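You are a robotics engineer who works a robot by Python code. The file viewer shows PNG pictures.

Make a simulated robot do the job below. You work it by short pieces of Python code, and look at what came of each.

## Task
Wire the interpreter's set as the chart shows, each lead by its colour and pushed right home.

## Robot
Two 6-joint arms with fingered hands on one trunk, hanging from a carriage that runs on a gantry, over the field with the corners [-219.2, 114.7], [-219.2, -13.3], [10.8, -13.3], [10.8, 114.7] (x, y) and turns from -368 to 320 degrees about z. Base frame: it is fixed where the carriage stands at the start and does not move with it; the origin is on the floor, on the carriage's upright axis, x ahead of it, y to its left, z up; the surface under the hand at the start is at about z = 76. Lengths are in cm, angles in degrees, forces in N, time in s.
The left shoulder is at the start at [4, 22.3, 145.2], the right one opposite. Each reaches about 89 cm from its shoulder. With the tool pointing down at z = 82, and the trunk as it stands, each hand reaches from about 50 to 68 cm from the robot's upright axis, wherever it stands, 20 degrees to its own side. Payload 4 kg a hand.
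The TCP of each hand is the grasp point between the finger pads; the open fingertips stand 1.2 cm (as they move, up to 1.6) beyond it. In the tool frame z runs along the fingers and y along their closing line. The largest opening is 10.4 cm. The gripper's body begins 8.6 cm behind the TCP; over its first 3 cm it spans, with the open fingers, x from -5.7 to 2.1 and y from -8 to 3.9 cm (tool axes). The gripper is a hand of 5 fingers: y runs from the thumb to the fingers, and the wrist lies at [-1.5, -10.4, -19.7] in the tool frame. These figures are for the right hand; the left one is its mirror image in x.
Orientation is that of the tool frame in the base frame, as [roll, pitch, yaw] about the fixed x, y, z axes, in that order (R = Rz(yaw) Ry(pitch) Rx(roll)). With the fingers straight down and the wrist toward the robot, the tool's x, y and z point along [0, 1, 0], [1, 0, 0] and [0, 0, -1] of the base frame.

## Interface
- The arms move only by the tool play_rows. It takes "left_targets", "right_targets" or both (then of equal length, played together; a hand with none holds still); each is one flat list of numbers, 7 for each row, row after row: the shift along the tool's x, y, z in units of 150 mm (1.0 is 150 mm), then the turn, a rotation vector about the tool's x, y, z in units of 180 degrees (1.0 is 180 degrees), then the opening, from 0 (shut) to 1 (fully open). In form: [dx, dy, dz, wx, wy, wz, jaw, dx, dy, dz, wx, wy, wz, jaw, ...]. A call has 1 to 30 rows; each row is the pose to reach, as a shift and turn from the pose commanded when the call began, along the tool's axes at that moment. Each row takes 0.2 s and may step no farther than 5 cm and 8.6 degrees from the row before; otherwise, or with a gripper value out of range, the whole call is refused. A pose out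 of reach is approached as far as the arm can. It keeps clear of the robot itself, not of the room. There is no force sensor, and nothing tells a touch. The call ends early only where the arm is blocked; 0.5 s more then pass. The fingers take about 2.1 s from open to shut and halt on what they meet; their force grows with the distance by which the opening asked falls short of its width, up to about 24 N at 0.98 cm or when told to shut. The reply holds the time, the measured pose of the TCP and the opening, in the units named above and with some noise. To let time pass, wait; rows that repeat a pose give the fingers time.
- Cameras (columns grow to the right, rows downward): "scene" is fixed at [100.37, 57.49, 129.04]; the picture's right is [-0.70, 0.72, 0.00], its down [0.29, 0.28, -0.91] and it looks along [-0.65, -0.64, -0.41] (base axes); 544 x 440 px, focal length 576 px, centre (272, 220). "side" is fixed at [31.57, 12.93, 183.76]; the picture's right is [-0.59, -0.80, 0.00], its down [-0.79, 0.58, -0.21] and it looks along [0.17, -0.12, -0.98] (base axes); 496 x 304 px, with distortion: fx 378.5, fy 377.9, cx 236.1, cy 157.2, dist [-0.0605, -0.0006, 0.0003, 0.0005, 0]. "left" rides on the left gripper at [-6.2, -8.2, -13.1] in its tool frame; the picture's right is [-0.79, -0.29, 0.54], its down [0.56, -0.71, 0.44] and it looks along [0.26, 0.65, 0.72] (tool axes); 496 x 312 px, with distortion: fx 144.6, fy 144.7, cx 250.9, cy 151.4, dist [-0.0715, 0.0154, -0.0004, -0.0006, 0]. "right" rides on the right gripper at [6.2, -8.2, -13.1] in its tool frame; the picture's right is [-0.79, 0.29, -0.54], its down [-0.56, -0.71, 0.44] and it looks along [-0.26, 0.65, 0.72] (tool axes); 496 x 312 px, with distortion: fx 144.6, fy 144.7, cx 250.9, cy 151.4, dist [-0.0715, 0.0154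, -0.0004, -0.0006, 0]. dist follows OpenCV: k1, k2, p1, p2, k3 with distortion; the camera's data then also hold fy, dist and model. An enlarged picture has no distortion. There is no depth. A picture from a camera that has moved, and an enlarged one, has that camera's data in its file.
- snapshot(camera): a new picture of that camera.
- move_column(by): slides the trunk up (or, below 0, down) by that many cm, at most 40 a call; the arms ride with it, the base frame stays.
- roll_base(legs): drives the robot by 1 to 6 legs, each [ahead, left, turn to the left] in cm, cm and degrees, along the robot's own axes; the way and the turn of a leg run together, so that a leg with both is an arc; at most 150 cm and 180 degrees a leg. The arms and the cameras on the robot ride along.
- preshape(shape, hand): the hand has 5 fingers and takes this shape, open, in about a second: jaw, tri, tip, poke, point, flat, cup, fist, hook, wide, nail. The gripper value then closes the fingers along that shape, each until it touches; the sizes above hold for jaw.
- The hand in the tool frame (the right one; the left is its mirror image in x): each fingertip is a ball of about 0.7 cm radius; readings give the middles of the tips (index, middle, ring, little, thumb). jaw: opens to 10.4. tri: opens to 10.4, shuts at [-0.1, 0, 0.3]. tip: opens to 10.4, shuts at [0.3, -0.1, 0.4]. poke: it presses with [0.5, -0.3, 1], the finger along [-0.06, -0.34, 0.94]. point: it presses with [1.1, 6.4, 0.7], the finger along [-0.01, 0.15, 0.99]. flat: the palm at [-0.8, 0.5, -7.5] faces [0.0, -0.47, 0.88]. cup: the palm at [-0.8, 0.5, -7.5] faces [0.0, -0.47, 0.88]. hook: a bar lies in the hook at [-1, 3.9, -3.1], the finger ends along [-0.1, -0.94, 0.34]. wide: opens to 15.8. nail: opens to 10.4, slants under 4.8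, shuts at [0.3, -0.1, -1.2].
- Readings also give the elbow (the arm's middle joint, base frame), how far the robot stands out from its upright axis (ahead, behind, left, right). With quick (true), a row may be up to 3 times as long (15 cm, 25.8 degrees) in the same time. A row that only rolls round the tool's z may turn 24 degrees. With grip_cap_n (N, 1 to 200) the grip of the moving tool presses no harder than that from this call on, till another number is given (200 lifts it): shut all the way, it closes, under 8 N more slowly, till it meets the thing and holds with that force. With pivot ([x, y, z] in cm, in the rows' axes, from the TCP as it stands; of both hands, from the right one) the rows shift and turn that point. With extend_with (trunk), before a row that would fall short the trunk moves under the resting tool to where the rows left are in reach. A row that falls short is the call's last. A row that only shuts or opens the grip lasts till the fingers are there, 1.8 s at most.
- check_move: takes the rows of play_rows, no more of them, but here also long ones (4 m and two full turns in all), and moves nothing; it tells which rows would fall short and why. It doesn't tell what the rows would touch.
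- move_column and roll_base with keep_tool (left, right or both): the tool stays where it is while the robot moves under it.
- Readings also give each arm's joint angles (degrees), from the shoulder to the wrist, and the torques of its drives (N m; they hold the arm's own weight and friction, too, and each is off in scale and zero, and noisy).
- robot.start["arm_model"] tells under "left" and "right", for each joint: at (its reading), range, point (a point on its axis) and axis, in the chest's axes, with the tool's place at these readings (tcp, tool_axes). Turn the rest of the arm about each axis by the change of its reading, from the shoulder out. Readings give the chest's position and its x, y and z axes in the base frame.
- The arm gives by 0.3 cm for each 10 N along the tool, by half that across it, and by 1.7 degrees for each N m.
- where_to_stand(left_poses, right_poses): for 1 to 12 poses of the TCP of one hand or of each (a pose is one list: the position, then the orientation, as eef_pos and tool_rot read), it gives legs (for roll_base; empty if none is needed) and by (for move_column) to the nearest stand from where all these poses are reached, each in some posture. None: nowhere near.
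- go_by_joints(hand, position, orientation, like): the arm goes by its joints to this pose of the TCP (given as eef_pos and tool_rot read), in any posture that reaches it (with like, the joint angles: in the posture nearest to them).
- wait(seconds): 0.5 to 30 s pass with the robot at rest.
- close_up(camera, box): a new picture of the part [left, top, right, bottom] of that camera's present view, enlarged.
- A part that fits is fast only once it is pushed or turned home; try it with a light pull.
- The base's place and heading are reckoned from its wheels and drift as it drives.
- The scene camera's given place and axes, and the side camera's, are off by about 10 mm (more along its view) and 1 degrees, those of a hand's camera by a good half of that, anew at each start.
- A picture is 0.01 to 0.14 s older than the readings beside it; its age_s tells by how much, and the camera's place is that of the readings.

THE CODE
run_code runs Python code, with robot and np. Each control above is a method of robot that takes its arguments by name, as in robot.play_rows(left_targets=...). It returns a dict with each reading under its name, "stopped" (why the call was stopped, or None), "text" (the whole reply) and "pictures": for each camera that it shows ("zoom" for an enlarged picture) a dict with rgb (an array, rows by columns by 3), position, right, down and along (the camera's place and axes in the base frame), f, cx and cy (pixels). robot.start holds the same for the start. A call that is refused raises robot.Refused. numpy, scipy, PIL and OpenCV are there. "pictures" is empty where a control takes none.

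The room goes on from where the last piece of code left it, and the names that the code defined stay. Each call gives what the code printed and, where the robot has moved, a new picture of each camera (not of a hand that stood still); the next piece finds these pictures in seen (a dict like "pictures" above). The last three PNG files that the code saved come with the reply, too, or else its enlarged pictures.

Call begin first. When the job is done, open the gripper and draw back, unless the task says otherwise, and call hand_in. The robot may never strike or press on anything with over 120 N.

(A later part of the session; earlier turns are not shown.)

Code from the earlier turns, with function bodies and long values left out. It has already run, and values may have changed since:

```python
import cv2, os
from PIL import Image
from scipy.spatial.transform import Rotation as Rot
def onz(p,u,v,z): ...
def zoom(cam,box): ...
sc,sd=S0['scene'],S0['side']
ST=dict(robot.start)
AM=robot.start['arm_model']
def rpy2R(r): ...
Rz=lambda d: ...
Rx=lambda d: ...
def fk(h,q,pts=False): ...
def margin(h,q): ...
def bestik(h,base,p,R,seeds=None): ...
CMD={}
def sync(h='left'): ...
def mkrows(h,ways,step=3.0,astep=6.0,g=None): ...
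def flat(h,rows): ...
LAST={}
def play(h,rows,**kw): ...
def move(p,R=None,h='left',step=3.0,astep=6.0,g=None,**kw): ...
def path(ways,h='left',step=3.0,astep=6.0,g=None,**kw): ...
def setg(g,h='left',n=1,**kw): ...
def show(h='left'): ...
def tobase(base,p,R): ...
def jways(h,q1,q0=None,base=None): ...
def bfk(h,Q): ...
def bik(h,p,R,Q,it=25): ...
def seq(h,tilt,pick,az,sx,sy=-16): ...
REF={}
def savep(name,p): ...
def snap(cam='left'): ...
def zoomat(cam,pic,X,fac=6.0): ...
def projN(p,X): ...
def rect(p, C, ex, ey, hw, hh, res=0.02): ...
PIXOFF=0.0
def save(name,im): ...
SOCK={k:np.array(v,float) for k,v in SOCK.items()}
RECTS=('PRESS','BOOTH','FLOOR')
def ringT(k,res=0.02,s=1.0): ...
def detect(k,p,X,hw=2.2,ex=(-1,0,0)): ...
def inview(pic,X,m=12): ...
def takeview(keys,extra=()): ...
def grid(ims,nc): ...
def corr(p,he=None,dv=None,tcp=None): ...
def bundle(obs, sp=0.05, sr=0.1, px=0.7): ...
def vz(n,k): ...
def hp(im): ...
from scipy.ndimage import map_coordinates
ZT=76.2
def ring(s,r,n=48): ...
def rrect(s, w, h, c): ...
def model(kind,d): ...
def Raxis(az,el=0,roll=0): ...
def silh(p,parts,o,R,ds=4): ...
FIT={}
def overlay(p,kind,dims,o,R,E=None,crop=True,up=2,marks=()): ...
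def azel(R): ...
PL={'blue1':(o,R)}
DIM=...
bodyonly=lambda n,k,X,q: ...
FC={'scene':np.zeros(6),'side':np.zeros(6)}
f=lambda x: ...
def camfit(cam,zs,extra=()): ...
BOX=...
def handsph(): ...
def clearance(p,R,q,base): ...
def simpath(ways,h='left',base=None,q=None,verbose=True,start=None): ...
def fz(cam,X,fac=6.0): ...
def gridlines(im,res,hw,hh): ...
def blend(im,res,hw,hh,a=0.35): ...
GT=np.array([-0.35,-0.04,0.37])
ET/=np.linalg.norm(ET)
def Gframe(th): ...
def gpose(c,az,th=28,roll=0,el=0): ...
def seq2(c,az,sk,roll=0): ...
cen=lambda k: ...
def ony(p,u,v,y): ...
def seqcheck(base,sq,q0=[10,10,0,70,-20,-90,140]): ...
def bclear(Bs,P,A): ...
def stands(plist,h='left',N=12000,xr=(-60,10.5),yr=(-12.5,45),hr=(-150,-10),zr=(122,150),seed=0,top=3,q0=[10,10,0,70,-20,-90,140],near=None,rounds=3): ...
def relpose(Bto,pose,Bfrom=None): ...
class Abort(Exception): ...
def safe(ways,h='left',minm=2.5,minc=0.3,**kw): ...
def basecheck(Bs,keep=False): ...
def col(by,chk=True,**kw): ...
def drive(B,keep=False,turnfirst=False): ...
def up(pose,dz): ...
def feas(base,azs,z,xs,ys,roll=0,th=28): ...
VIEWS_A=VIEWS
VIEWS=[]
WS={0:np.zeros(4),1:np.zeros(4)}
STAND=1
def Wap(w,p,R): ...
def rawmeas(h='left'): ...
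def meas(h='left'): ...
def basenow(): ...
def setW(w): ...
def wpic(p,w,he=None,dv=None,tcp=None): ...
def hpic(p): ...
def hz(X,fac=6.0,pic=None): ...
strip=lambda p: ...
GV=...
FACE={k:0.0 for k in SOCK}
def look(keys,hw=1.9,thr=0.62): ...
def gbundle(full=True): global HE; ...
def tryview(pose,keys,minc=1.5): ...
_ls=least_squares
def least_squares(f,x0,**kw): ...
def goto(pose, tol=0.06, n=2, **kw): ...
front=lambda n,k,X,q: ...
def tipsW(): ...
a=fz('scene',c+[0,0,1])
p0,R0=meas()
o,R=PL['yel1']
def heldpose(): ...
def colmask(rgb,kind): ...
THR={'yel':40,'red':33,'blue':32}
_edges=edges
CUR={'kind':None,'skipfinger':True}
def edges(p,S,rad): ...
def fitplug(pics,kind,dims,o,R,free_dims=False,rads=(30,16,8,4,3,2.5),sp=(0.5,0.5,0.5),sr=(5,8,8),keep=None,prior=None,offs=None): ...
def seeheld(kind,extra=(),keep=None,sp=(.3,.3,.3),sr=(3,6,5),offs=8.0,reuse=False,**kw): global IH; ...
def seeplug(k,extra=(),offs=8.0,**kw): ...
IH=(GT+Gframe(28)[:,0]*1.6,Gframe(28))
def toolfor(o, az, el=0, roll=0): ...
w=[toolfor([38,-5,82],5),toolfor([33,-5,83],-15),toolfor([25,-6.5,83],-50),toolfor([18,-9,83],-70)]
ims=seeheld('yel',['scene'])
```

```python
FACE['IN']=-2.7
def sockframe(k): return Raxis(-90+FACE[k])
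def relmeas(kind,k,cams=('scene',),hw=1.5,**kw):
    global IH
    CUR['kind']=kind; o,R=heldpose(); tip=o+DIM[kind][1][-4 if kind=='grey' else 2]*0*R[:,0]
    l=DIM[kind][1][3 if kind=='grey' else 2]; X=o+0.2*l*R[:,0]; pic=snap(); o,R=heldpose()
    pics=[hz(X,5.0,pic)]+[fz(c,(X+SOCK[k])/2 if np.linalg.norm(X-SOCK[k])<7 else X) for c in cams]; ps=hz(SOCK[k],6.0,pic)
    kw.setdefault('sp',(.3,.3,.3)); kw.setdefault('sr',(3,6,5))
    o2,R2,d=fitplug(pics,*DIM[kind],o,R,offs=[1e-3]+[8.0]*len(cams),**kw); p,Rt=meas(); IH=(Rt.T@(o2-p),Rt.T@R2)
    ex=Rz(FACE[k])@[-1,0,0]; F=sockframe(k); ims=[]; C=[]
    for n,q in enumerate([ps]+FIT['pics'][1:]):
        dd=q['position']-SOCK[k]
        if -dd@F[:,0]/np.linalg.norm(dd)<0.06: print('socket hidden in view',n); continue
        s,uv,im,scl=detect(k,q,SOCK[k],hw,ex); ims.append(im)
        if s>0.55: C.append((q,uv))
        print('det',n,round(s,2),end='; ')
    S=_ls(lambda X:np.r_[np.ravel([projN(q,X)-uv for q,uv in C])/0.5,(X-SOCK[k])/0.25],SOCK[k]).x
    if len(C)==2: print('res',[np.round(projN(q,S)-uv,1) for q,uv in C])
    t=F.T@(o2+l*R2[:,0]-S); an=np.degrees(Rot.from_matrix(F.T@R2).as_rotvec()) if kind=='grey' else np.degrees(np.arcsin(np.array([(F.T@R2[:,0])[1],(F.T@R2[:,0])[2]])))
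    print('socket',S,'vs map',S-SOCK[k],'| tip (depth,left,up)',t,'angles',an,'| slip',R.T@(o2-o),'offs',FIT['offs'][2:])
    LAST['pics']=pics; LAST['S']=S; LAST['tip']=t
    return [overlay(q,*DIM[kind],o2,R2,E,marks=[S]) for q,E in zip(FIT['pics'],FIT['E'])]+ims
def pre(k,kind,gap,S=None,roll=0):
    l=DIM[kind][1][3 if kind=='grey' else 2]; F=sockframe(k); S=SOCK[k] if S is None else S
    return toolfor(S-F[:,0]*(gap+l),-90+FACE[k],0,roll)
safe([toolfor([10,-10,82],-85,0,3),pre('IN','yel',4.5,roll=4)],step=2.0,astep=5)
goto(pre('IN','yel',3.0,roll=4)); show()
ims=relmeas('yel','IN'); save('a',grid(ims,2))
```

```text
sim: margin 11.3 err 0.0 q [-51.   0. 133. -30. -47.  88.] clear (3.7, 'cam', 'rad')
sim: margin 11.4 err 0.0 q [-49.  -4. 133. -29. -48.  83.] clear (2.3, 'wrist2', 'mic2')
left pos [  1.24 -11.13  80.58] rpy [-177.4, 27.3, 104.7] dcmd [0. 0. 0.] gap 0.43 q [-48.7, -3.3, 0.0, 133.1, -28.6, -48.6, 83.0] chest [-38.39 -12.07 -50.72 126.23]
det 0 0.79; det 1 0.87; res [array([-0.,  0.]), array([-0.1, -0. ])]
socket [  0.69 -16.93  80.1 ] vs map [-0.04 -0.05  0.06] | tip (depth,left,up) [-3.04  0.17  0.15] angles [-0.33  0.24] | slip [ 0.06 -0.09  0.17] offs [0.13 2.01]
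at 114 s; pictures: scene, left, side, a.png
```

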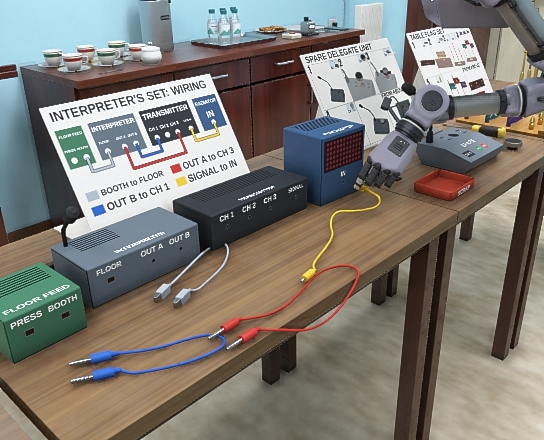

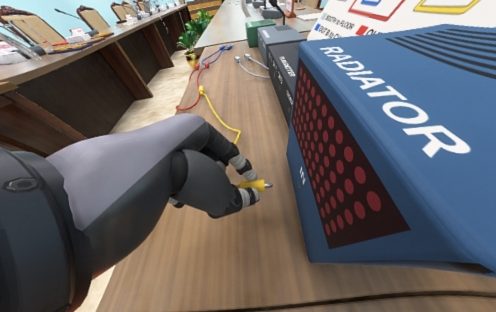

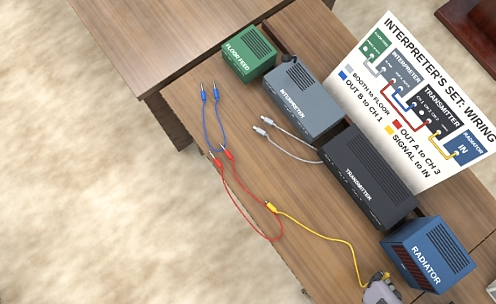

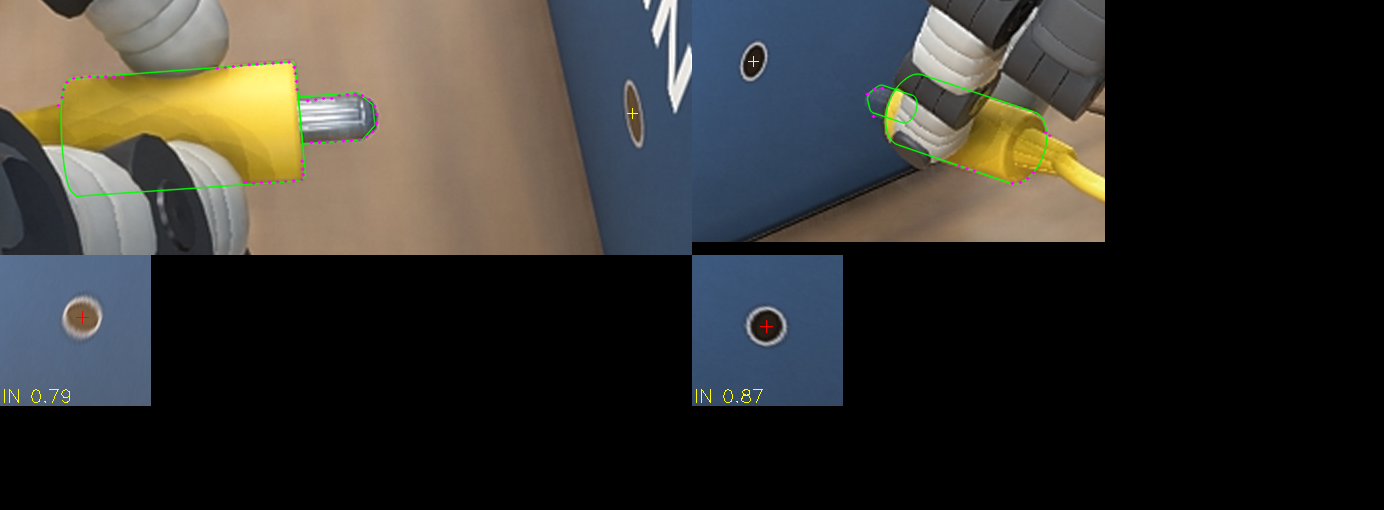

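```python
scc=corr(sc,FC['scene']); print([onz(scc,430,135,z) for z in(80,82)],[ony(scc,408,88,y) for y in(-10,-14,-18)], onz(scc,466,166,ZT))
q=np.array(ST['left_joint angles']); b=basenow(); P=np.array([tobase(b,x,np.eye(3))[0] for x in fk('left',q,True)[2]]); print(P)
def align(k,kind,gap,roll=0,**kw):
    goto(pre(k,kind,gap,LAST['S'],roll),tol=0.04,n=2,**kw)
simpath([pre('IN','yel',-0.9,LAST['S'],4)]); simpath([pre('IN','yel',-0.9,LAST['S'],-6)])
```

```text
[array([-43.82, -20.17,  80.  ]), array([-37.96, -17.02,  82.  ])] [array([-12.92, -10.  , 100.11]), array([-19.63, -14.  ,  98.38]), array([-26.34, -18.  ,  96.65])] [-36.77  -5.2   76.2 ]
[[-24.06  -5.51 126.23]
 [-18.6   -1.04 126.23]
 [-35.2   16.13 101.28]
 [-28.97   8.92  97.3 ]
 [-10.74  -3.22  98.01]
 [ -7.2   -4.43  93.97]]
sim: margin 8.7 err 0.0 q [-42. -14. 131. -31. -50.  73.] clear (0.2, 'cam', 'rad')
sim: margin 9.2 err 0.02 q [-38.  -7. 135. -20. -66.  72.] clear (0.8, 'thumb', 'rad')
at 114 s; pictures: none, as the robot has not moved
```

```python
p=corr(REF['s4'],FC['scene']); print(onz(p,231,424,76.05),ony(p,235,128,-17.3))
BOX['mic2']=([-46,-30,70],[-23,-14,99]); BOX['rad']=([-6.5,-29,70],[8.3,-16.8,92.8])
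align('IN','yel',1.5,-3); ims=relmeas('yel','IN')
align('IN','yel',0.4,-3); ims+=relmeas('yel','IN'); show()
save('a',grid([i for i in ims if i.shape[1]>160],2))
```

```text
[  7.75 -17.64  76.05] [  8.19 -17.3   91.97]
sim: margin 8.9 err 0.0 q [-43.  -4. 135. -21. -60.  77.] clear (2.4, 'cam', 'rad')
det 0 0.64; det 1 0.84; res [array([-0.6,  0.6]), array([-1.5, -0.5])]
socket [  0.76 -16.88  80.16] vs map [ 0.03 -0.01  0.11] | tip (depth,left,up) [-1.49 -0.01 -0.06] angles [0.34 2.3 ] | slip [ 0.02  0.09 -0.14] offs [-1.03  2.13]
sim: margin 8.9 err 0.0 q [-40.  -8. 135. -23. -64.  72.] clear (1.9, 'cam', 'rad')
socket hidden in view 0
det 1 0.78; socket [  0.88 -17.07  80.02] vs map [ 0.15 -0.19 -0.02] | tip (depth,left,up) [-0.63  0.03  0.01] angles [ 0.31 -2.26] | slip [ 0.01  0.01 -0.14] offs [ 6.37 -0.25]
left pos [  1.14 -13.67  80.76] rpy [-171.0, 22.4, 107.3] dcmd [0. 0. 0.] gap 0.42 q [-39.6, -7.2, 0.0, 135.3, -22.6, -64.3, 71.7] chest [-38.39 -12.09 -50.72 126.23]
at 117 s; pictures: scene, left, side, a.png
```

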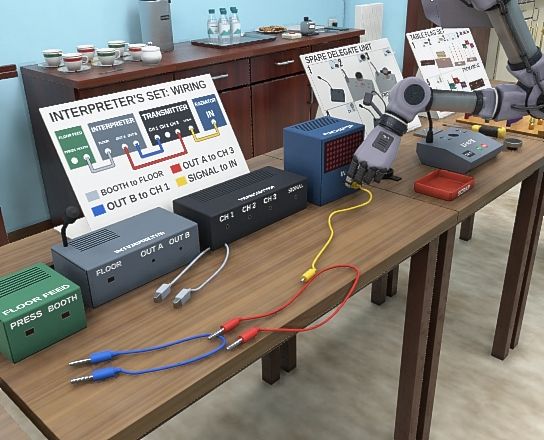

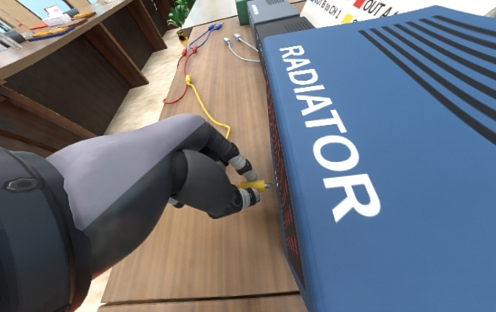

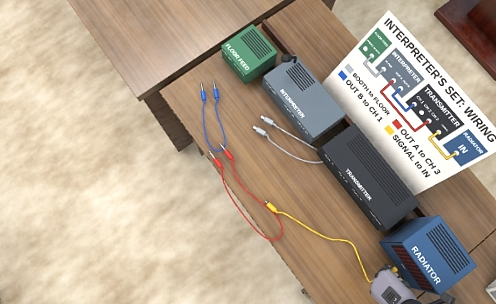

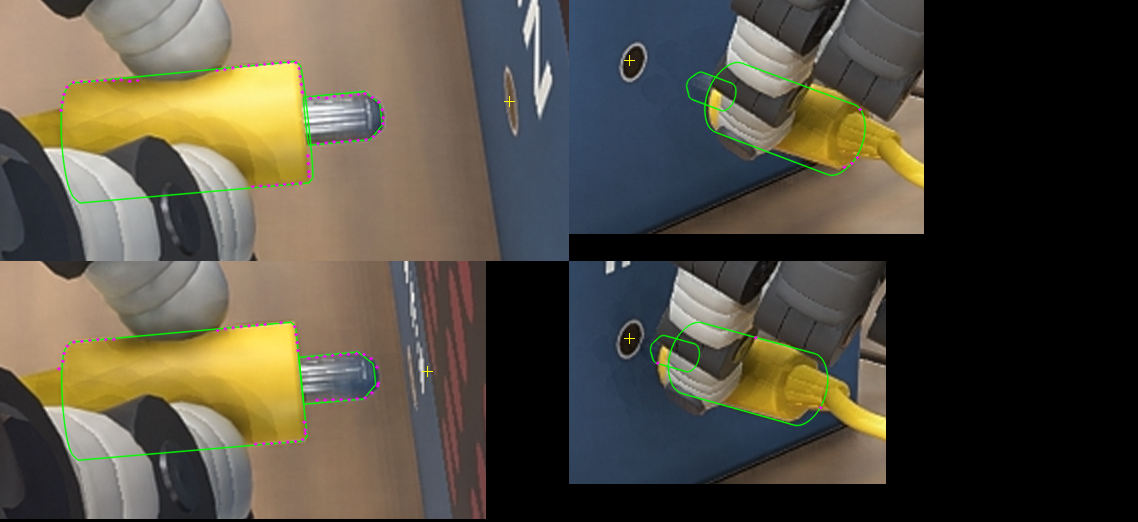

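```python
def mkIH(o,a):
    a=np.array(a,float); a/=np.linalg.norm(a); e=ET-a*(ET@a); e/=np.linalg.norm(e); return (np.array(o,float),np.c_[a,e,np.cross(a,e)])
IH=mkIH([-1.32,-0.53,1.27],[-0.848,-0.283,0.448]); LAST['S']=np.array([0.73,-16.9,80.1])
align('IN','yel',0.8,6); show()
def big(p,X,hw=70,up=5,gain=None):
    u,v=projN(p,X); M=np.array([[up,0,-(u-hw)*up],[0,up,-(v-hw*0.7)*up]]); im=cv2.warpAffine(p['rgb'],M,(int(2*hw*up),int(1.4*hw*up)),flags=cv2.INTER_CUBIC)
    if gain: im=(255*(im/255.)**gain).astype(np.uint8)
    q=dict(p,f=p['f']*up,cx=(p['cx']-(u-hw))*up,cy=(p['cy']-(v-hw*0.7))*up,rgb=im); q.pop('fy',None); return q
def ov(q,kind,S=None,k=None):
    o,R=heldpose(); im=overlay(q,*DIM[kind],o,R,crop=False,up=1)
    if S is not None:
        F=sockframe(k); rr=rrect(0,1.36,1.0,0.01) if k in RECTS else ring(0,0.35 if k in('IN','SIG') else 0.4)
        cv2.polylines(im,[np.round(projN(q,S+rr@F.T)*8).astype(np.int32)],True,(255,0,255),1,cv2.LINE_AA,3)
    return im
o,R=heldpose(); a=big(fz('scene',o),o+R[:,0]*0.7,60,7,0.6); b=big(hz(o+R[:,0]),o+R[:,0]*0.7,140,3,0.7)
save('a',np.vstack([np.hstack([a['rgb'],ov(a,'yel',LAST['S'],'IN')]),np.hstack([b['rgb'],ov(b,'yel',LAST['S'],'IN')])]))
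```

```text
sim: margin 10.5 err 0.01 q [-45. -11. 131. -33. -46.  78.] clear (1.5, 'cam', 'rad')
SHORT 0.3 6.3 clock: 117.9
left_eef_pos: [0.84, -13.59, 80.59]
left_tool_rot: [-174.0, 24.3, 106.0]
left_finger_gap: 0.39
left_shape: tip
left_fingertips: [[-0.57, 0.82, 0.51], [1.04, -0.27, -5.93], [2.71, -0.58, -6.6], [4.33, -0.69, -6.99], [0.04, -1.39, 0.25]]
left_joint angles: [-41.7, -8.9, 0.0, 134.1, -25.6, -57.9, 72.7]
left_joint torques: [-2.87, -0.67, -0.47, 5.85, -1.54, 0.58, -0.16]
left_elbow: [-35.9
Traceback (most recent call last):
  File "code49", line 5, in <module>
    align('IN','yel',0.8,6); show()
    ~~~~~^^^^^^^^^^^^^^^^^^
  File "code47", line 5, in align
    goto(pre(k,kind,gap,LAST['S'],roll),tol=0.04,n=2,**kw)
    ~~~~^^^^^^^^^^^^^^^^^^^^^^^^^^^^^^^^^^^^^^^^^^^^^^^^^^
  File "code38", line 4, in goto
    safe([pose],**kw)
    ~~~~^^^^^^^^^^^^^
  File "code31", line 6, in safe
    if not path(ways,h,**kw): raise Abort('short')
                              ^^^^^^^^^^^^^^^^^^^^
Abort: short
at 118 s; pictures: scene, side
```

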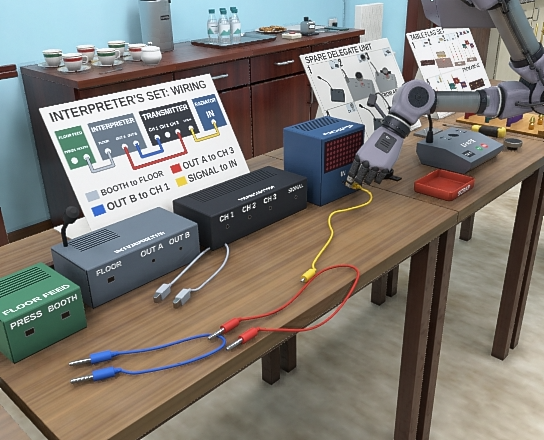

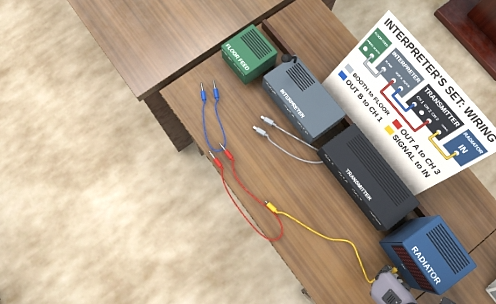

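```python
print(LAST['r']['text'][380:]); print(LAST['r']['stopped'])
rows=mkrows('left',[pre('IN','yel',0.8,LAST['S'],6)]); print(robot.check_move(left_targets=flat('left',rows))['text'])
for ro in(-6,-3,0):
    rows=mkrows('left',[pre('IN','yel',0.8,LAST['S'],ro),pre('IN','yel',-1.2,LAST['S'],ro)]); print(ro,robot.check_move(left_targets=flat('left',rows))['text'])
```

```text
]
left_elbow: [-35.94, 11.36, 98.97]
left hand out of reach, approached as far as the arm can: row 2 (row 2: the arm would meet the robot's body; short by 0.3 cm and 6.0 degrees)
right_eef_pos: [-41.43, -89.85, 129.87]
right_tool_rot: [124.0, 51.4, 34.2]
right_finger_gap: 10.39
right_shape: jaw
right_fingertips: [[1.14, 5.8, 0.21], [-0.94, 5.85, 0.36], [-3.04, 5.88, -0.03], [-5.47, 5.53, -1.86], [0.06, -5.84, 0.18]]
right_joint angles: [9.0, 79.0, 0.0, 114.7, 13.3, -29.3, 15.5]
right_joint torques: [9.67, 14.25, -0.59, 0.58, -0.75, 0.34, 0.15]
right_elbow: [-76.94, -53.77, 120.24]
left joints allow a turn about the tool's z of: [100.0, 0.0]
trunk travel left (down, up): [-43.6, 36.4]
robot x, y, heading: [-38.92, -12.26, -50.6]
stands out: [63.3, 23.1, 36.6, 63.2]
chest position: [-38.61, -12.02, 126.27]
chest axes: [[0.6324, -0.7747, 0.0003], [0.7747, 0.6324, 0.0002], [-0.0003, 0.0001, 1.0]]
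None
left hand would fall short: row 1, 2 (row 1: the arm would meet the robot's body; short by 0.1 cm and 3.0 degrees; another posture of the arm reaches the last pose; with extend_with the robot looks for a place from which the rows are in reach)
left fingertips at the last pose, as now bent (base frame): [[1.6, -14.0, 80.6], [-0.5, -9.9, 85.5], [-1.2, -8.2, 85.3], [-1.8, -6.7, 84.9], [-0.7, -13.9, 80.5]]
-6 every row is in reach
left fingertips at the last pose, as now bent (base frame): [[1.5, -16.0, 80.4], [0.6, -12.0, 85.6], [-0.2, -10.3, 85.6], [-0.8, -8.8, 85.4], [-0.7, -15.9, 80.8]]
-3 left hand would fall short: row 2 (row 2: the arm would meet the robot's body; short by 0.6 cm and 0.0 degrees; the last pose is in reach with the trunk moved by 5.0 cm; with extend_with the robot looks for a place from which the rows are in reach)
left fingertips at the last pose, as now bent (base frame): [[1.5, -16.0, 80.4], [0.3, -12.0, 85.6], [-0.5, -10.3, 85.6], [-1.1, -8.7, 85.3], [-0.8, -15.9, 80.7]]
0 left hand would fall short: row 2 (row 2: the arm would meet the robot's body; short by 1.6 cm and 0.0 degrees; the last pose is in reach with the trunk moved by 10.0 cm; with extend_with the robot looks for a place from which the rows are in reach)
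left fingertips at the last pose, as now bent (base frame): [[1.5, -16.0, 80.5], [0.0, -11.9, 85.6], [-0.7, -10.2, 85.5], [-1.4, -8.7, 85.2], [-0.8, -15.9, 80.6]]
at 118 s; pictures: scene, side
```

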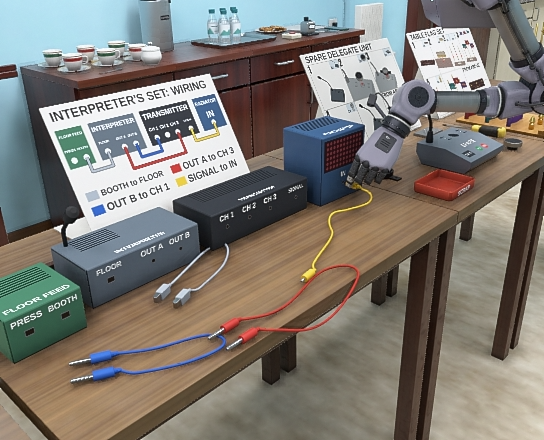

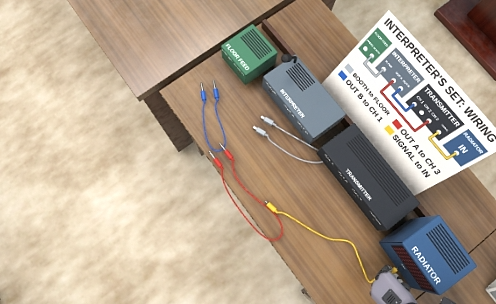

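```python
def safe(ways,h='left',minm=2.5,minc=0.3,**kw):
    mm,me,q=simpath(ways,h)
    if me>0.3 or mm<minm or LAST['cl'][0]<minc: raise Abort('not moved')
    rows=mkrows(h,ways,4,8)[:30]; t=robot.check_move(**{h+'_targets':flat(h,rows)})['text']
    if not t.startswith('every row is in reach'): print(t); raise Abort('check_move')
    if not path(ways,h,**kw): raise Abort('short')
    return True
safe([pre('IN','yel',4,LAST['S'],-2)])
AM['left']['range'][1][0]=-10.0
sq=[pre('IN','yel',g,LAST['S'],ro) for g,ro in((4,-2),(4,8),(-1.2,8),(-1.2,0))]+[gpose([15,-8,83],-75)]
B=stands(sq,near=basenow(),q0=ST['left_joint angles'])
```

```text
sim: margin 8.3 err 0.0 q [-49.   3. 136. -21. -56.  84.] clear (2.7, 'cam', 'rad')
[-47. -12. -59. 138.] score 18 mg 20 cl 4.6 [[-45, 23, 106, -24, -40, 119], [-40, 42, 99, -12, -45, 137]]
[-46. -11. -58. 139.] score 18 mg 19 cl 4.5 [[-43, 19, 105, -25, -39, 114], [-37, 36, 98, -14, -46, 132]]
[-47. -12. -59. 138.] score 19 mg 20 cl 4.7 [[-45, 22, 106, -25, -39, 119], [-40, 40, 98, -14, -45, 137]]
at 119 s; pictures: scene, left, side
```

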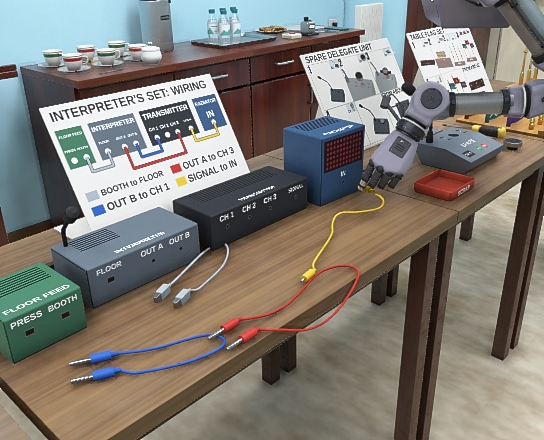

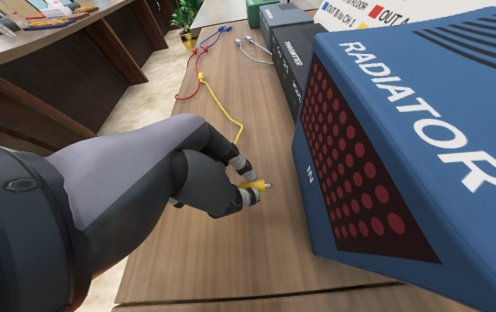

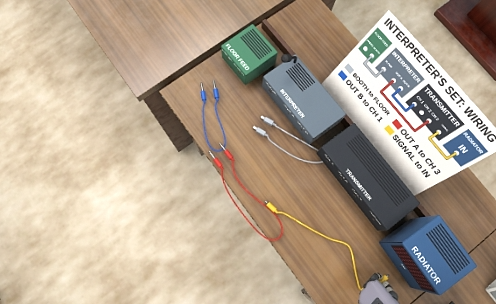

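```python
def newstand():
    global STAND
    WS[max(WS)+1]=WS[STAND].copy(); STAND=max(WS)
def register(verbose=True):
    V=[v for v in GV if v['stand']==STAND and v['obs']]; w0=WS[STAND].copy()
    f=lambda w:np.r_[np.ravel([projN(wpic(p,w),SOCK[k])-uv for v in V for k,p,uv in v['obs']])/2.0,(w-w0)/np.array([1,1,0.08,1])]
    s=_ls(f,w0); setW(s.x); print('W',s.x,'rms px',np.sqrt(np.mean(s.fun[:-4]**2))*2,'n',len(s.fun[:-4])//2)
drive((-46,-11.5,-57,136),keep=True); newstand(); show()
DET=[]; look(['IN','SIG','CH3'],hw=2.2); register(); show()
goto(pre('IN','yel',3.0,roll=7)); ims=relmeas('yel','IN'); save('a',grid(ims+DET,4))
```

```text
basecheck (4.3, 'cam', 'rad') 8.257538274319728
base [-45.92 -11.53 -56.94 135.97]
left pos [  1.06 -10.36  80.65] rpy [-171.3, 25.6, 107.7] dcmd [0. 0. 0.] gap 0.39 q [-44.4, 19.9, 0.0, 111.3, -22.1, -43.5, 111.5] chest [-45.92 -11.53 -56.94 135.97]
IN 0.84 SIG 0.74 CH3 0.62 
W [ 0.26  0.01 -0.08  0.09] rms px 0.6939256045051164 n 2
left pos [  1.07 -10.37  80.61] rpy [-171.3, 25.6, 107.7] dcmd [0. 0. 0.] gap 0.39 q [-44.4, 19.9, 0.0, 111.3, -22.1, -43.5, 111.5] chest [-45.9  -11.58 -56.9  135.93]
sim: margin 22.0 err 0.0 q [-44.  14. 106. -41. -38. 121.] clear (3.0, 'cam', 'rad')
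det 0 0.79; det 1 0.84; res [array([-0.4,  0.3]), array([-0.8, -0.5])]
socket [  0.72 -16.89  80.1 ] vs map [-0.01 -0.01  0.05] | tip (depth,left,up) [-2.94 -0.14 -0.06] angles [-1.36  0.59] | slip [ 0.05 -0.03  0.12] offs [-0.97  1.15]
at 126 s; pictures: scene, right, left, side
```

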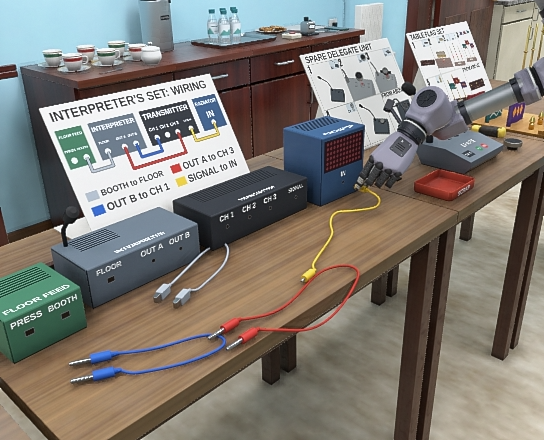

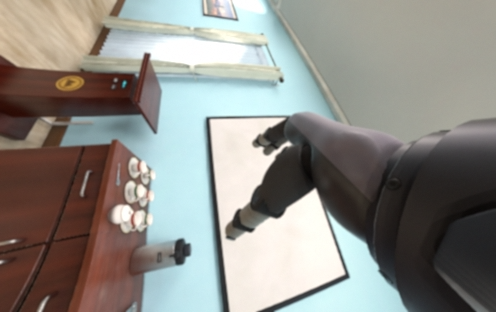

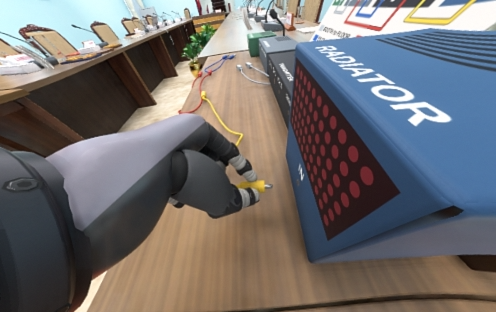

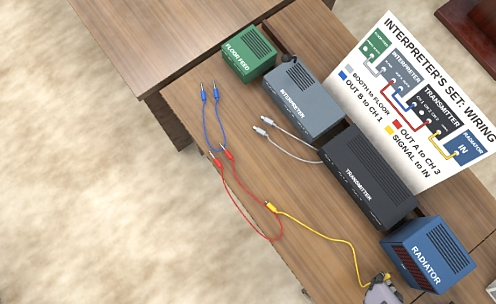

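```python
def save(name,im):
    im=np.ascontiguousarray(im); s=min(1,1800/im.shape[1],1400/im.shape[0])
    if s<1: im=cv2.resize(im,None,fx=s,fy=s,interpolation=cv2.INTER_AREA)
    Image.fromarray(im).save(name+'.png')
def inspect2(kind,k,S=None,gain=0.6):
    S=LAST['S'] if S is None else S; o,R=heldpose(); l=DIM[kind][1][3 if kind=='grey' else 2]; X=(o+R[:,0]*l+S)/2
    a=big(fz('scene',X),X,60,6,gain); b=big(hz(X),X,120,3,0.7)
    save('a',np.vstack([np.hstack([a['rgb'],ov(a,kind,S,k)]),np.hstack([b['rgb'],ov(b,kind,S,k)])]))
align('IN','yel',1.5,7); ims=relmeas('yel','IN',sr=(3,1,2)); show(); inspect2('yel','IN')
```

```text
sim: margin 21.1 err 0.0 q [-41.  11. 106. -41. -40. 117.] clear (1.6, 'cam', 'rad')
det 0 0.61; det 1 0.86; res [array([-0.2,  0.2]), array([-0.5, -0.2])]
socket [  0.79 -16.84  80.14] vs map [0.06 0.03 0.1 ] | tip (depth,left,up) [-1.62  0.05 -0.08] angles [ 0.21 -0.68] | slip [-0.19  0.06 -0.05] offs [-0.38  1.54]
left pos [  0.97 -12.65  80.51] rpy [178.6, 27.8, 104.1] dcmd [0. 0. 0.] gap 0.39 q [-41.1, 11.7, 0.0, 106.0, -41.3, -40.1, 117.7] chest [-45.89 -11.57 -56.86 135.93]
Traceback (most recent call last):
  File "code53", line 10, in <module>
    align('IN','yel',1.5,7); ims=relmeas('yel','IN',sr=(3,1,2)); show(); inspect2('yel','IN')
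                                                                         ~~~~~~~~^^^^^^^^^^^^
  File "code53", line 8, in inspect2
    a=big(fz('scene',X),X,60,6,gain); b=big(hz(X),X,120,3,0.7)
      ^^^
NameError: name 'big' is not defined
at 128 s; pictures: scene, left, side, 341_zoom.png, 342_zoom.png, 343_zoom.png
```

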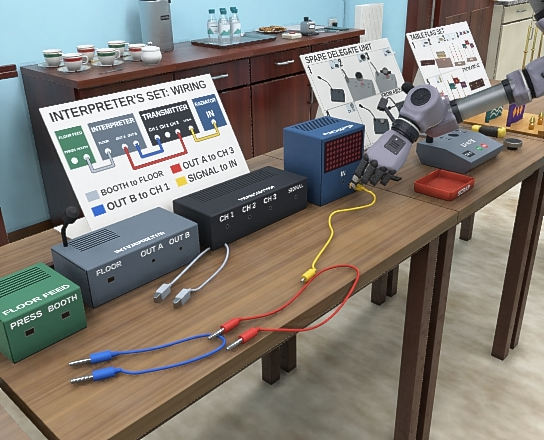

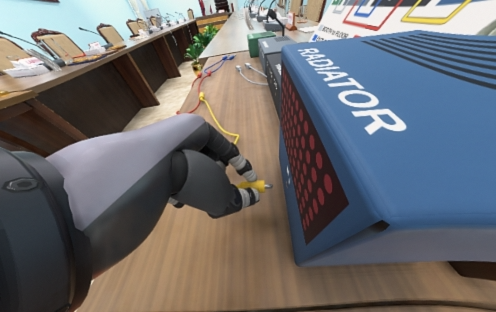

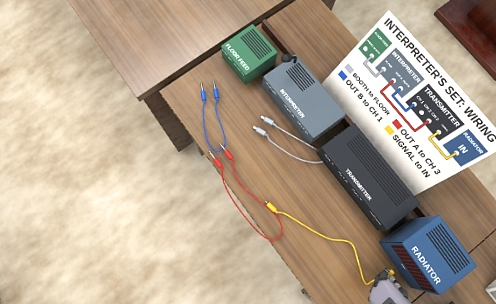

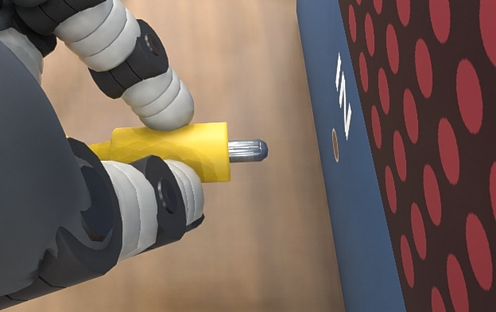

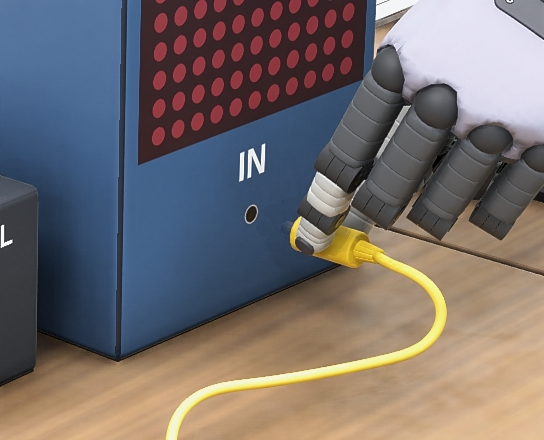

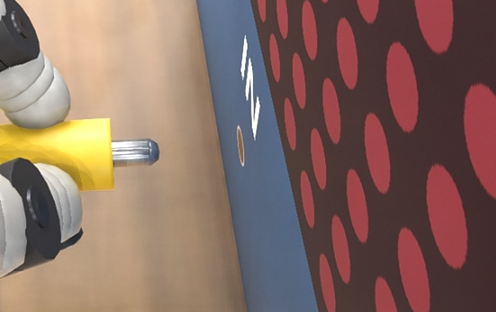

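```python
def big(p,X,hw=70,up=5,gain=None):
    u,v=projN(p,X); M=np.array([[up,0,-(u-hw)*up],[0,up,-(v-hw*0.7)*up]]); im=cv2.warpAffine(p['rgb'],M,(int(2*hw*up),int(1.4*hw*up)),flags=cv2.INTER_CUBIC)
    if gain: im=(255*(im/255.)**gain).astype(np.uint8)
    q=dict(p,f=p['f']*up,cx=(p['cx']-(u-hw))*up,cy=(p['cy']-(v-hw*0.7))*up,rgb=im); q.pop('fy',None); return q
def ov(q,kind,S=None,k=None):
    o,R=heldpose(); im=overlay(q,*DIM[kind],o,R,crop=False,up=1)
    if S is not None:
        F=sockframe(k); rr=rrect(0,1.36,1.0,0.01) if k in RECTS else ring(0,0.35 if k in('IN','SIG') else 0.4)
        cv2.polylines(im,[np.round(projN(q,S+rr@F.T)*8).astype(np.int32)],True,(255,0,255),1,cv2.LINE_AA,3)
    return im
save('b',grid(ims[:2],2)); print(IH[0],IH[1][:,0])
for i in range(3):
    pic=snap(); z_=zoom('left',[220,150,320,212]); pt,Rt=rawmeas()
    print(pt,ST['left_tool_rot'],Rt.T@(pic['position']-pt),Rt.T@(z_['position']-pt),np.round(Rt.T@z_['along'],4).tolist())
inspect2('yel','IN')
```

```text
[-1.25 -0.46  1.15] [-0.84 -0.3   0.45]
[  0.71 -12.6   80.59] [178.6, 27.8, 104.1] [ -6.08  -8.06 -13.33] [ -6.08  -8.06 -13.33] [0.2568, 0.6465, 0.7184]
[  0.71 -12.6   80.59] [178.6, 27.8, 104.1] [ -6.08  -8.06 -13.33] [ -6.08  -8.06 -13.33] [0.2568, 0.6465, 0.7184]
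[  0.71 -12.6   80.59] [178.6, 27.8, 104.1] [ -6.08  -8.06 -13.33] [ -6.08  -8.06 -13.33] [0.2568, 0.6465, 0.7184]
at 128 s; pictures: b.png, a.png
```

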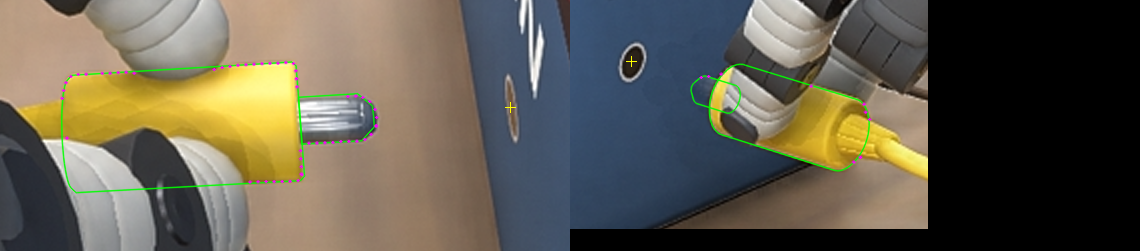

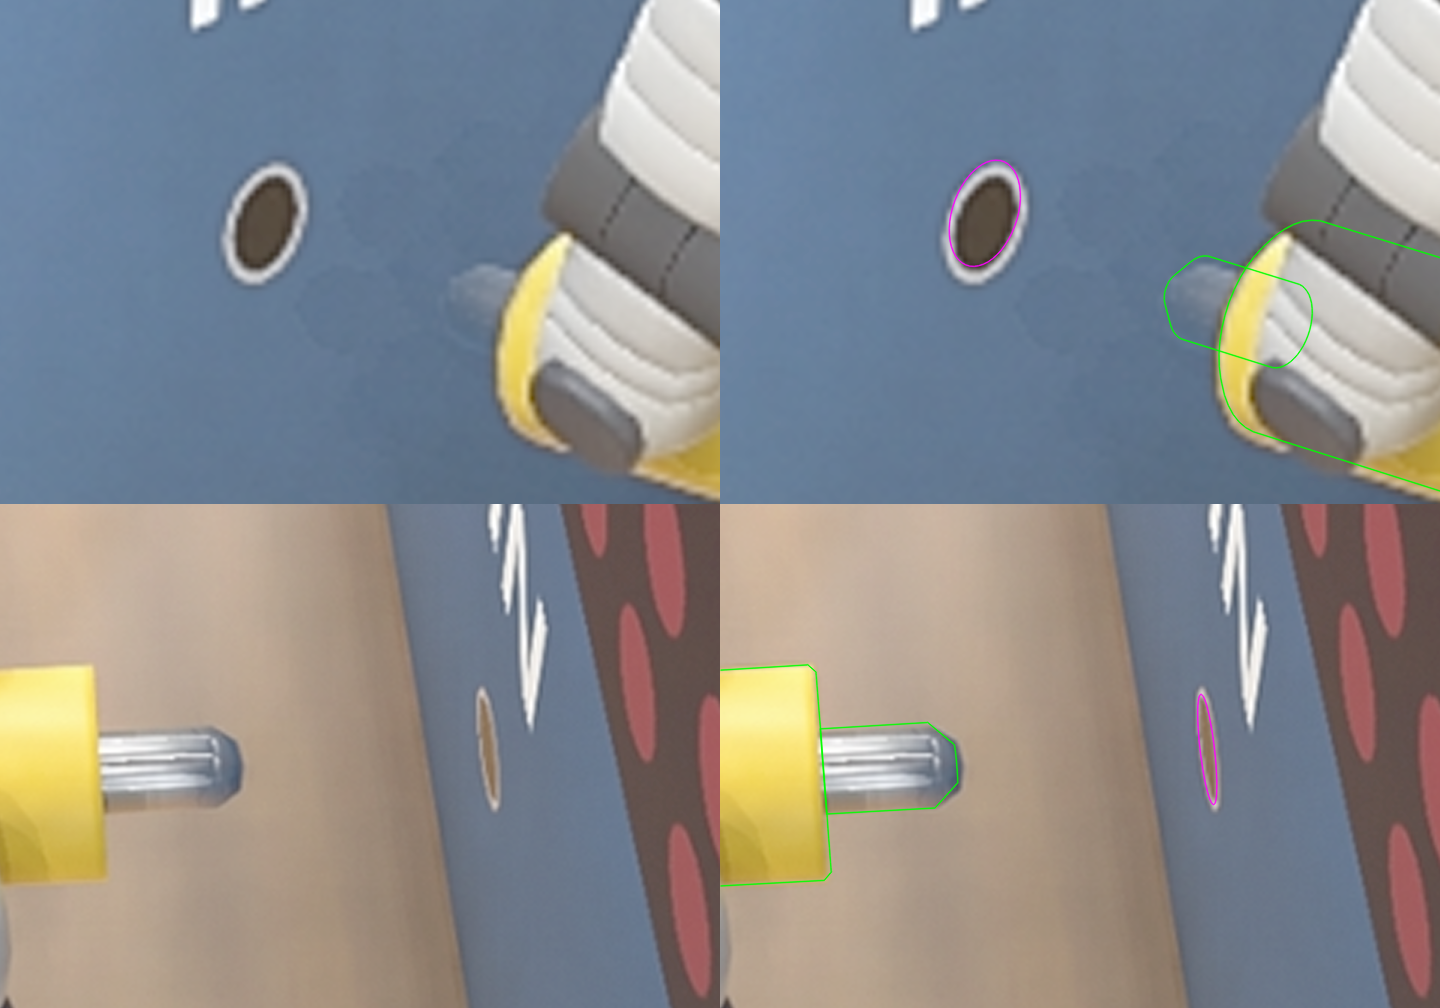

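```python
M=[]
for v in VIEWS_A+VIEWS:
    pt,Rt=v['pose']; p=v['pic']; A=np.c_[p['right'],p['down'],p['along']]; M.append((Rt.T@(p['position']-pt),Rt.T@A))
Rm=Rot.from_matrix([m[1] for m in M]).mean().as_matrix(); tm=np.mean([m[0] for m in M],0); print(tm,Rm.round(3).tolist())
for v,m in zip(VIEWS_A+VIEWS,M):
    p=v['pic']; A=np.c_[p['right'],p['down'],p['along']]; Rc=A@Rm.T; pc=p['position']-Rc@tm
    pj,Rj=tobase(v['base'],*fk('left',v['q']))
    print(m[0]-tm,np.degrees(Rot.from_matrix(m[1]@Rm.T).as_rotvec()),'| tcp-cmd',v['pose'][0]-v['cmd'][0],'cam-cmd',pc-v['cmd'][0],'fk-cmd',pj-v['cmd'][0])
```

```text
[ -6.17  -8.17 -13.12] [[-0.789, 0.558, 0.258], [-0.288, -0.707, 0.646], [0.543, 0.435, 0.718]]
[ 0.05 -0.11 -0.01] [ 0.01 -0.01  0.09] | tcp-cmd [ 0.02 -0.04  0.08] cam-cmd [-0.08 -0.    0.07] fk-cmd [-0.03 -0.03  0.02]
[-0.11  0.22 -0.03] [ 0.13 -0.03 -0.07] | tcp-cmd [-0.24  0.13  0.09] cam-cmd [-0.06  0.05  0.16] fk-cmd [-0.12  0.08 -0.03]
[ 0.   -0.09  0.04] [-0.07 -0.05 -0.08] | tcp-cmd [-0.01  0.14 -0.01] cam-cmd [-0.08  0.1  -0.04] fk-cmd [-0.09  0.16 -0.18]
[ 0.07  0.01 -0.12] [ 0.03 -0.01 -0.  ] | tcp-cmd [0.02 0.03 0.02] cam-cmd [-0.05  0.1   0.11] fk-cmd [-0.07  0.07 -0.  ]
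[-0.15 -0.11 -0.03] [0.09 0.05 0.04] | tcp-cmd [-0.12  0.13 -0.06] cam-cmd [-0.15 -0.01  0.07] fk-cmd [-0.12  0.08 -0.05]
[-0.05  0.13  0.01] [-0.04  0.03  0.11] | tcp-cmd [-0.23  0.15 -0.17] cam-cmd [-0.1   0.06 -0.14] fk-cmd [-0.13  0.07 -0.1 ]
[0.07 0.04 0.17] [-0.23  0.04 -0.06] | tcp-cmd [-0.1  -0.01  0.07] cam-cmd [ 0.01 -0.01 -0.07] fk-cmd [-0.06  0.02 -0.08]
[0.07 0.08 0.07] [ 0.09 -0.05 -0.02] | tcp-cmd [-0.06  0.06  0.17] cam-cmd [-0.03  0.08  0.05] fk-cmd [-0.09  0.07 -0.03]
[ 0.1  -0.09  0.01] [ 0.    0.01 -0.01] | tcp-cmd [0.18 0.16 0.12] cam-cmd [0.13 0.25 0.03] fk-cmd [0.14 0.15 0.01]
[-0.05 -0.09 -0.1 ] [-0.01  0.02  0.  ] | tcp-cmd [-0.09 -0.08 -0.19] cam-cmd [-0.17 -0.09 -0.07] fk-cmd [-0.1   0.01 -0.03]
at 128 s; pictures: none, as the robot has not moved
```

```python
def upd(r):
    for k,v in r.items():
        if k not in('pictures','text','stopped'): ST[k]=v
    if r.get('stopped'): print('STOPPED:',r['stopped'])
    p=(r.get('pictures') or {}).get('left')
    if p is not None:
        Rc=np.c_[p['right'],p['down'],p['along']]@Rm.T; U,_,Vt=np.linalg.svd(Rc); Rc=U@Vt
        ST['campose']=(p['position']-Rc@tm,Rc); ST['camclock']=(ST['clock'],tuple(ST['left_eef_pos']))
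    return r
def rawmeas(h='left'):
    if h=='left' and ST.get('camclock')==(ST['clock'],tuple(ST['left_eef_pos'])): return ST['campose'][0].copy(),ST['campose'][1].copy()
    return np.array(ST[h+'_eef_pos'],float),rpy2R(ST[h+'_tool_rot'])
def goto(pose,**kw):
    kw.pop('tol',None); kw.pop('n',None); safe([pose],**kw); snap(); p,R=meas()
    if np.linalg.norm(p-pose[0])>0.12 or np.degrees(Rot.from_matrix(R@pose[1].T).magnitude())>0.6:
        if np.linalg.norm(p-pose[0])>1: raise Abort('far off')
        sync('left'); safe([pose],**kw)
def nudge(k,d,step=0.3,dang=None,minc=-0.5,**kw):
    # shift by (depth,left,up) in the socket's axes; dang turns about the pin tip
    F=sockframe(k); p,R=CMD['left']; p=p+F@np.array(d,float)
    if dang is not None:
        D=Rot.from_rotvec(F@np.radians(dang)).as_matrix(); o=p+R@IH[0]; p=o+D@(p-o); R=D@R
    safe([(p,R)],step=step,minc=minc,**kw)
p_,R_=meas(); oW,RW=p_+R_@IH[0],R_@IH[1]; snap(); p_,R_=meas(); IH=(R_.T@(oW-p_),R_.T@RW); print(IH[0])
nudge('IN',[1.3,-0.05,0.08]); snap(); show(); o,R=heldpose(); print(sockframe('IN').T@(o+0.87*R[:,0]-LAST['S'])); inspect2('yel','IN')
```

```text
[-1.32 -0.58  1.36]
sim: margin 19.2 err 0.0 q [-39.   9. 106. -41. -41. 114.] clear (1.1, 'cam', 'rad')
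left pos [  0.86 -13.86  80.67] rpy [178.6, 27.8, 104.1] dcmd [0.   0.08 0.08] gap 0.4 q [-39.2, 9.7, 0.0, 106.1, -40.8, -41.0, 114.7] chest [-45.89 -11.59 -56.86 135.93]
[-0.22 -0.07 -0.07]
at 129 s; pictures: scene, left, side, a.png
```

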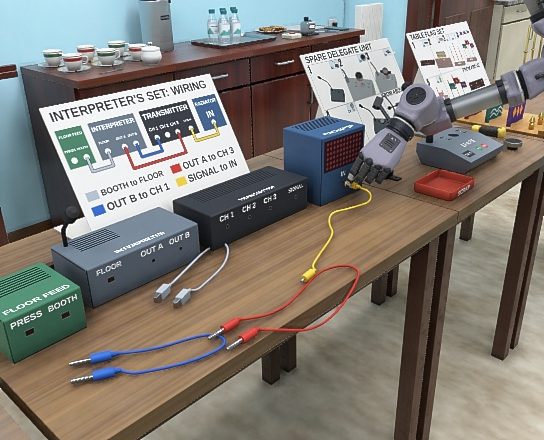

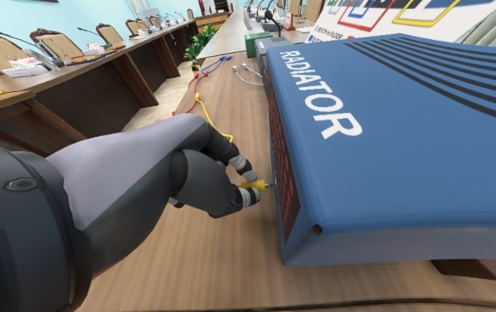

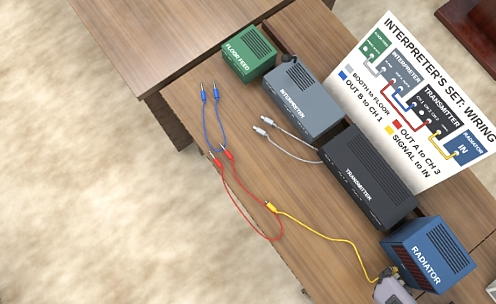

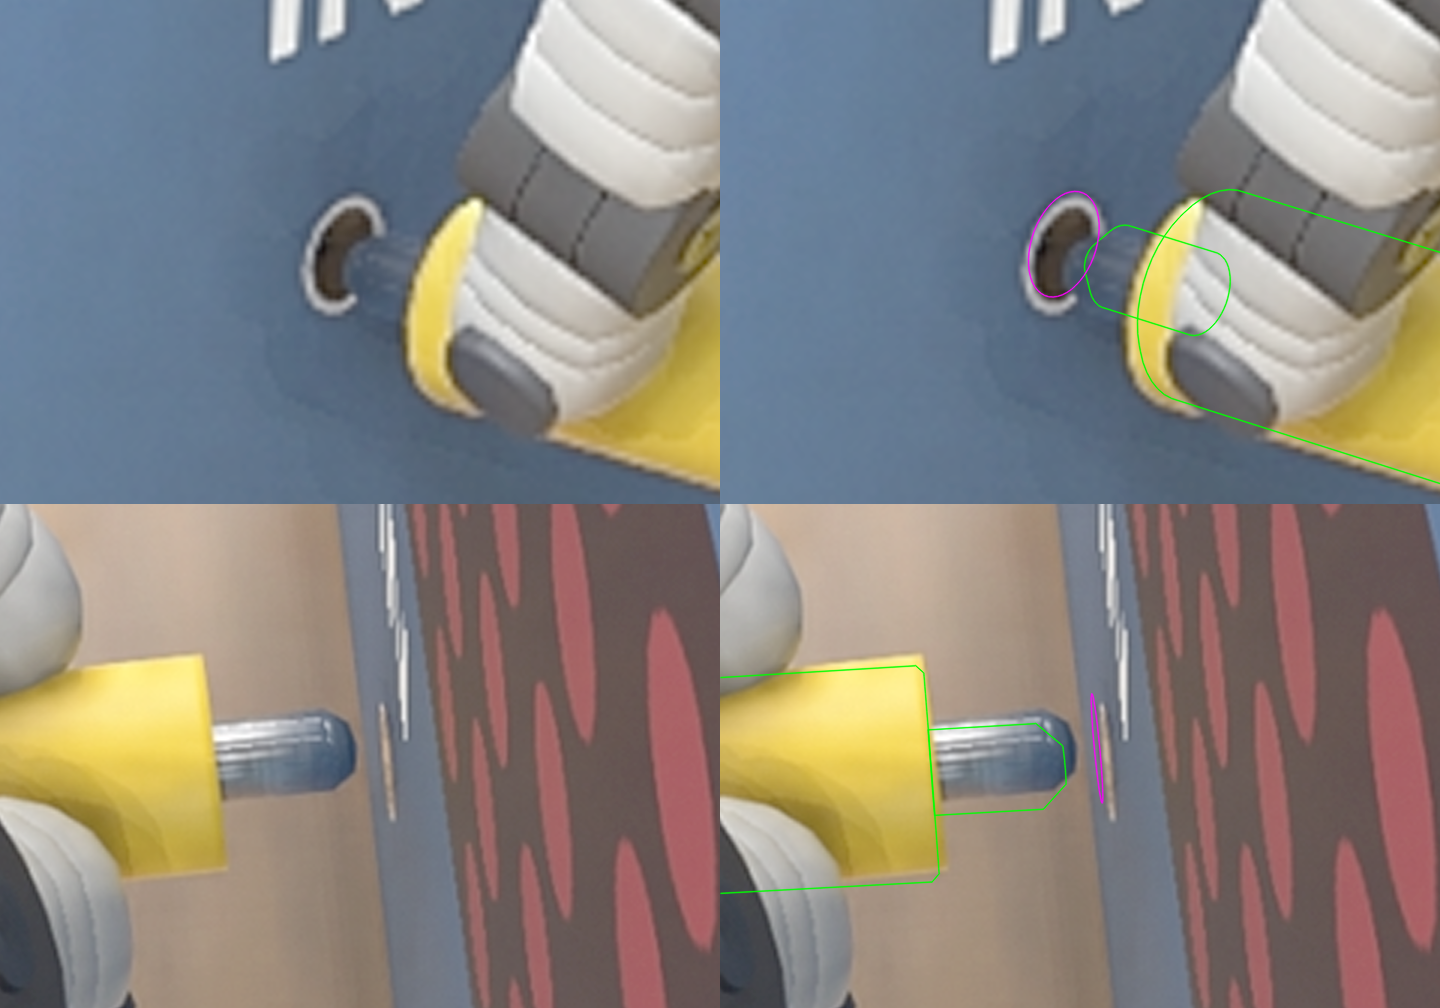

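```python
nudge('IN',[0.0,-0.05,0.03]); nudge('IN',[0.65,0,0],step=0.15); snap(); show(); print(ST['left_fingertips'],ST['left_joint torques'])
o,R=heldpose(); print(sockframe('IN').T@(o+0.87*R[:,0]-LAST['S'])); inspect2('yel','IN')
```

```text
sim: margin 19.1 err 0.0 q [-39.   9. 106. -41. -41. 114.] clear (1.1, 'cam', 'rad')
sim: margin 18.2 err 0.01 q [-38.   8. 106. -41. -41. 113.] clear (0.9, 'cam', 'rad')
left pos [  0.75 -14.37  80.7 ] rpy [178.6, 27.8, 104.1] dcmd [-0.02  0.23  0.08] gap 0.35 q [-38.5, 8.7, 0.0, 106.1, -40.9, -41.3, 113.5] chest [-45.88 -11.56 -56.86 135.93]
[[-0.63, 0.71, 0.41], [1.04, -0.27, -5.93], [2.71, -0.58, -6.6], [4.33, -0.69, -6.99], [-0.03, -1.1, 0.28]] [-0.86, 3.26, 0.04, 6.23, -1.47, 0.69, -0.02]
[ 0.28 -0.16 -0.04]
at 131 s; pictures: scene, left, side, a.png
```

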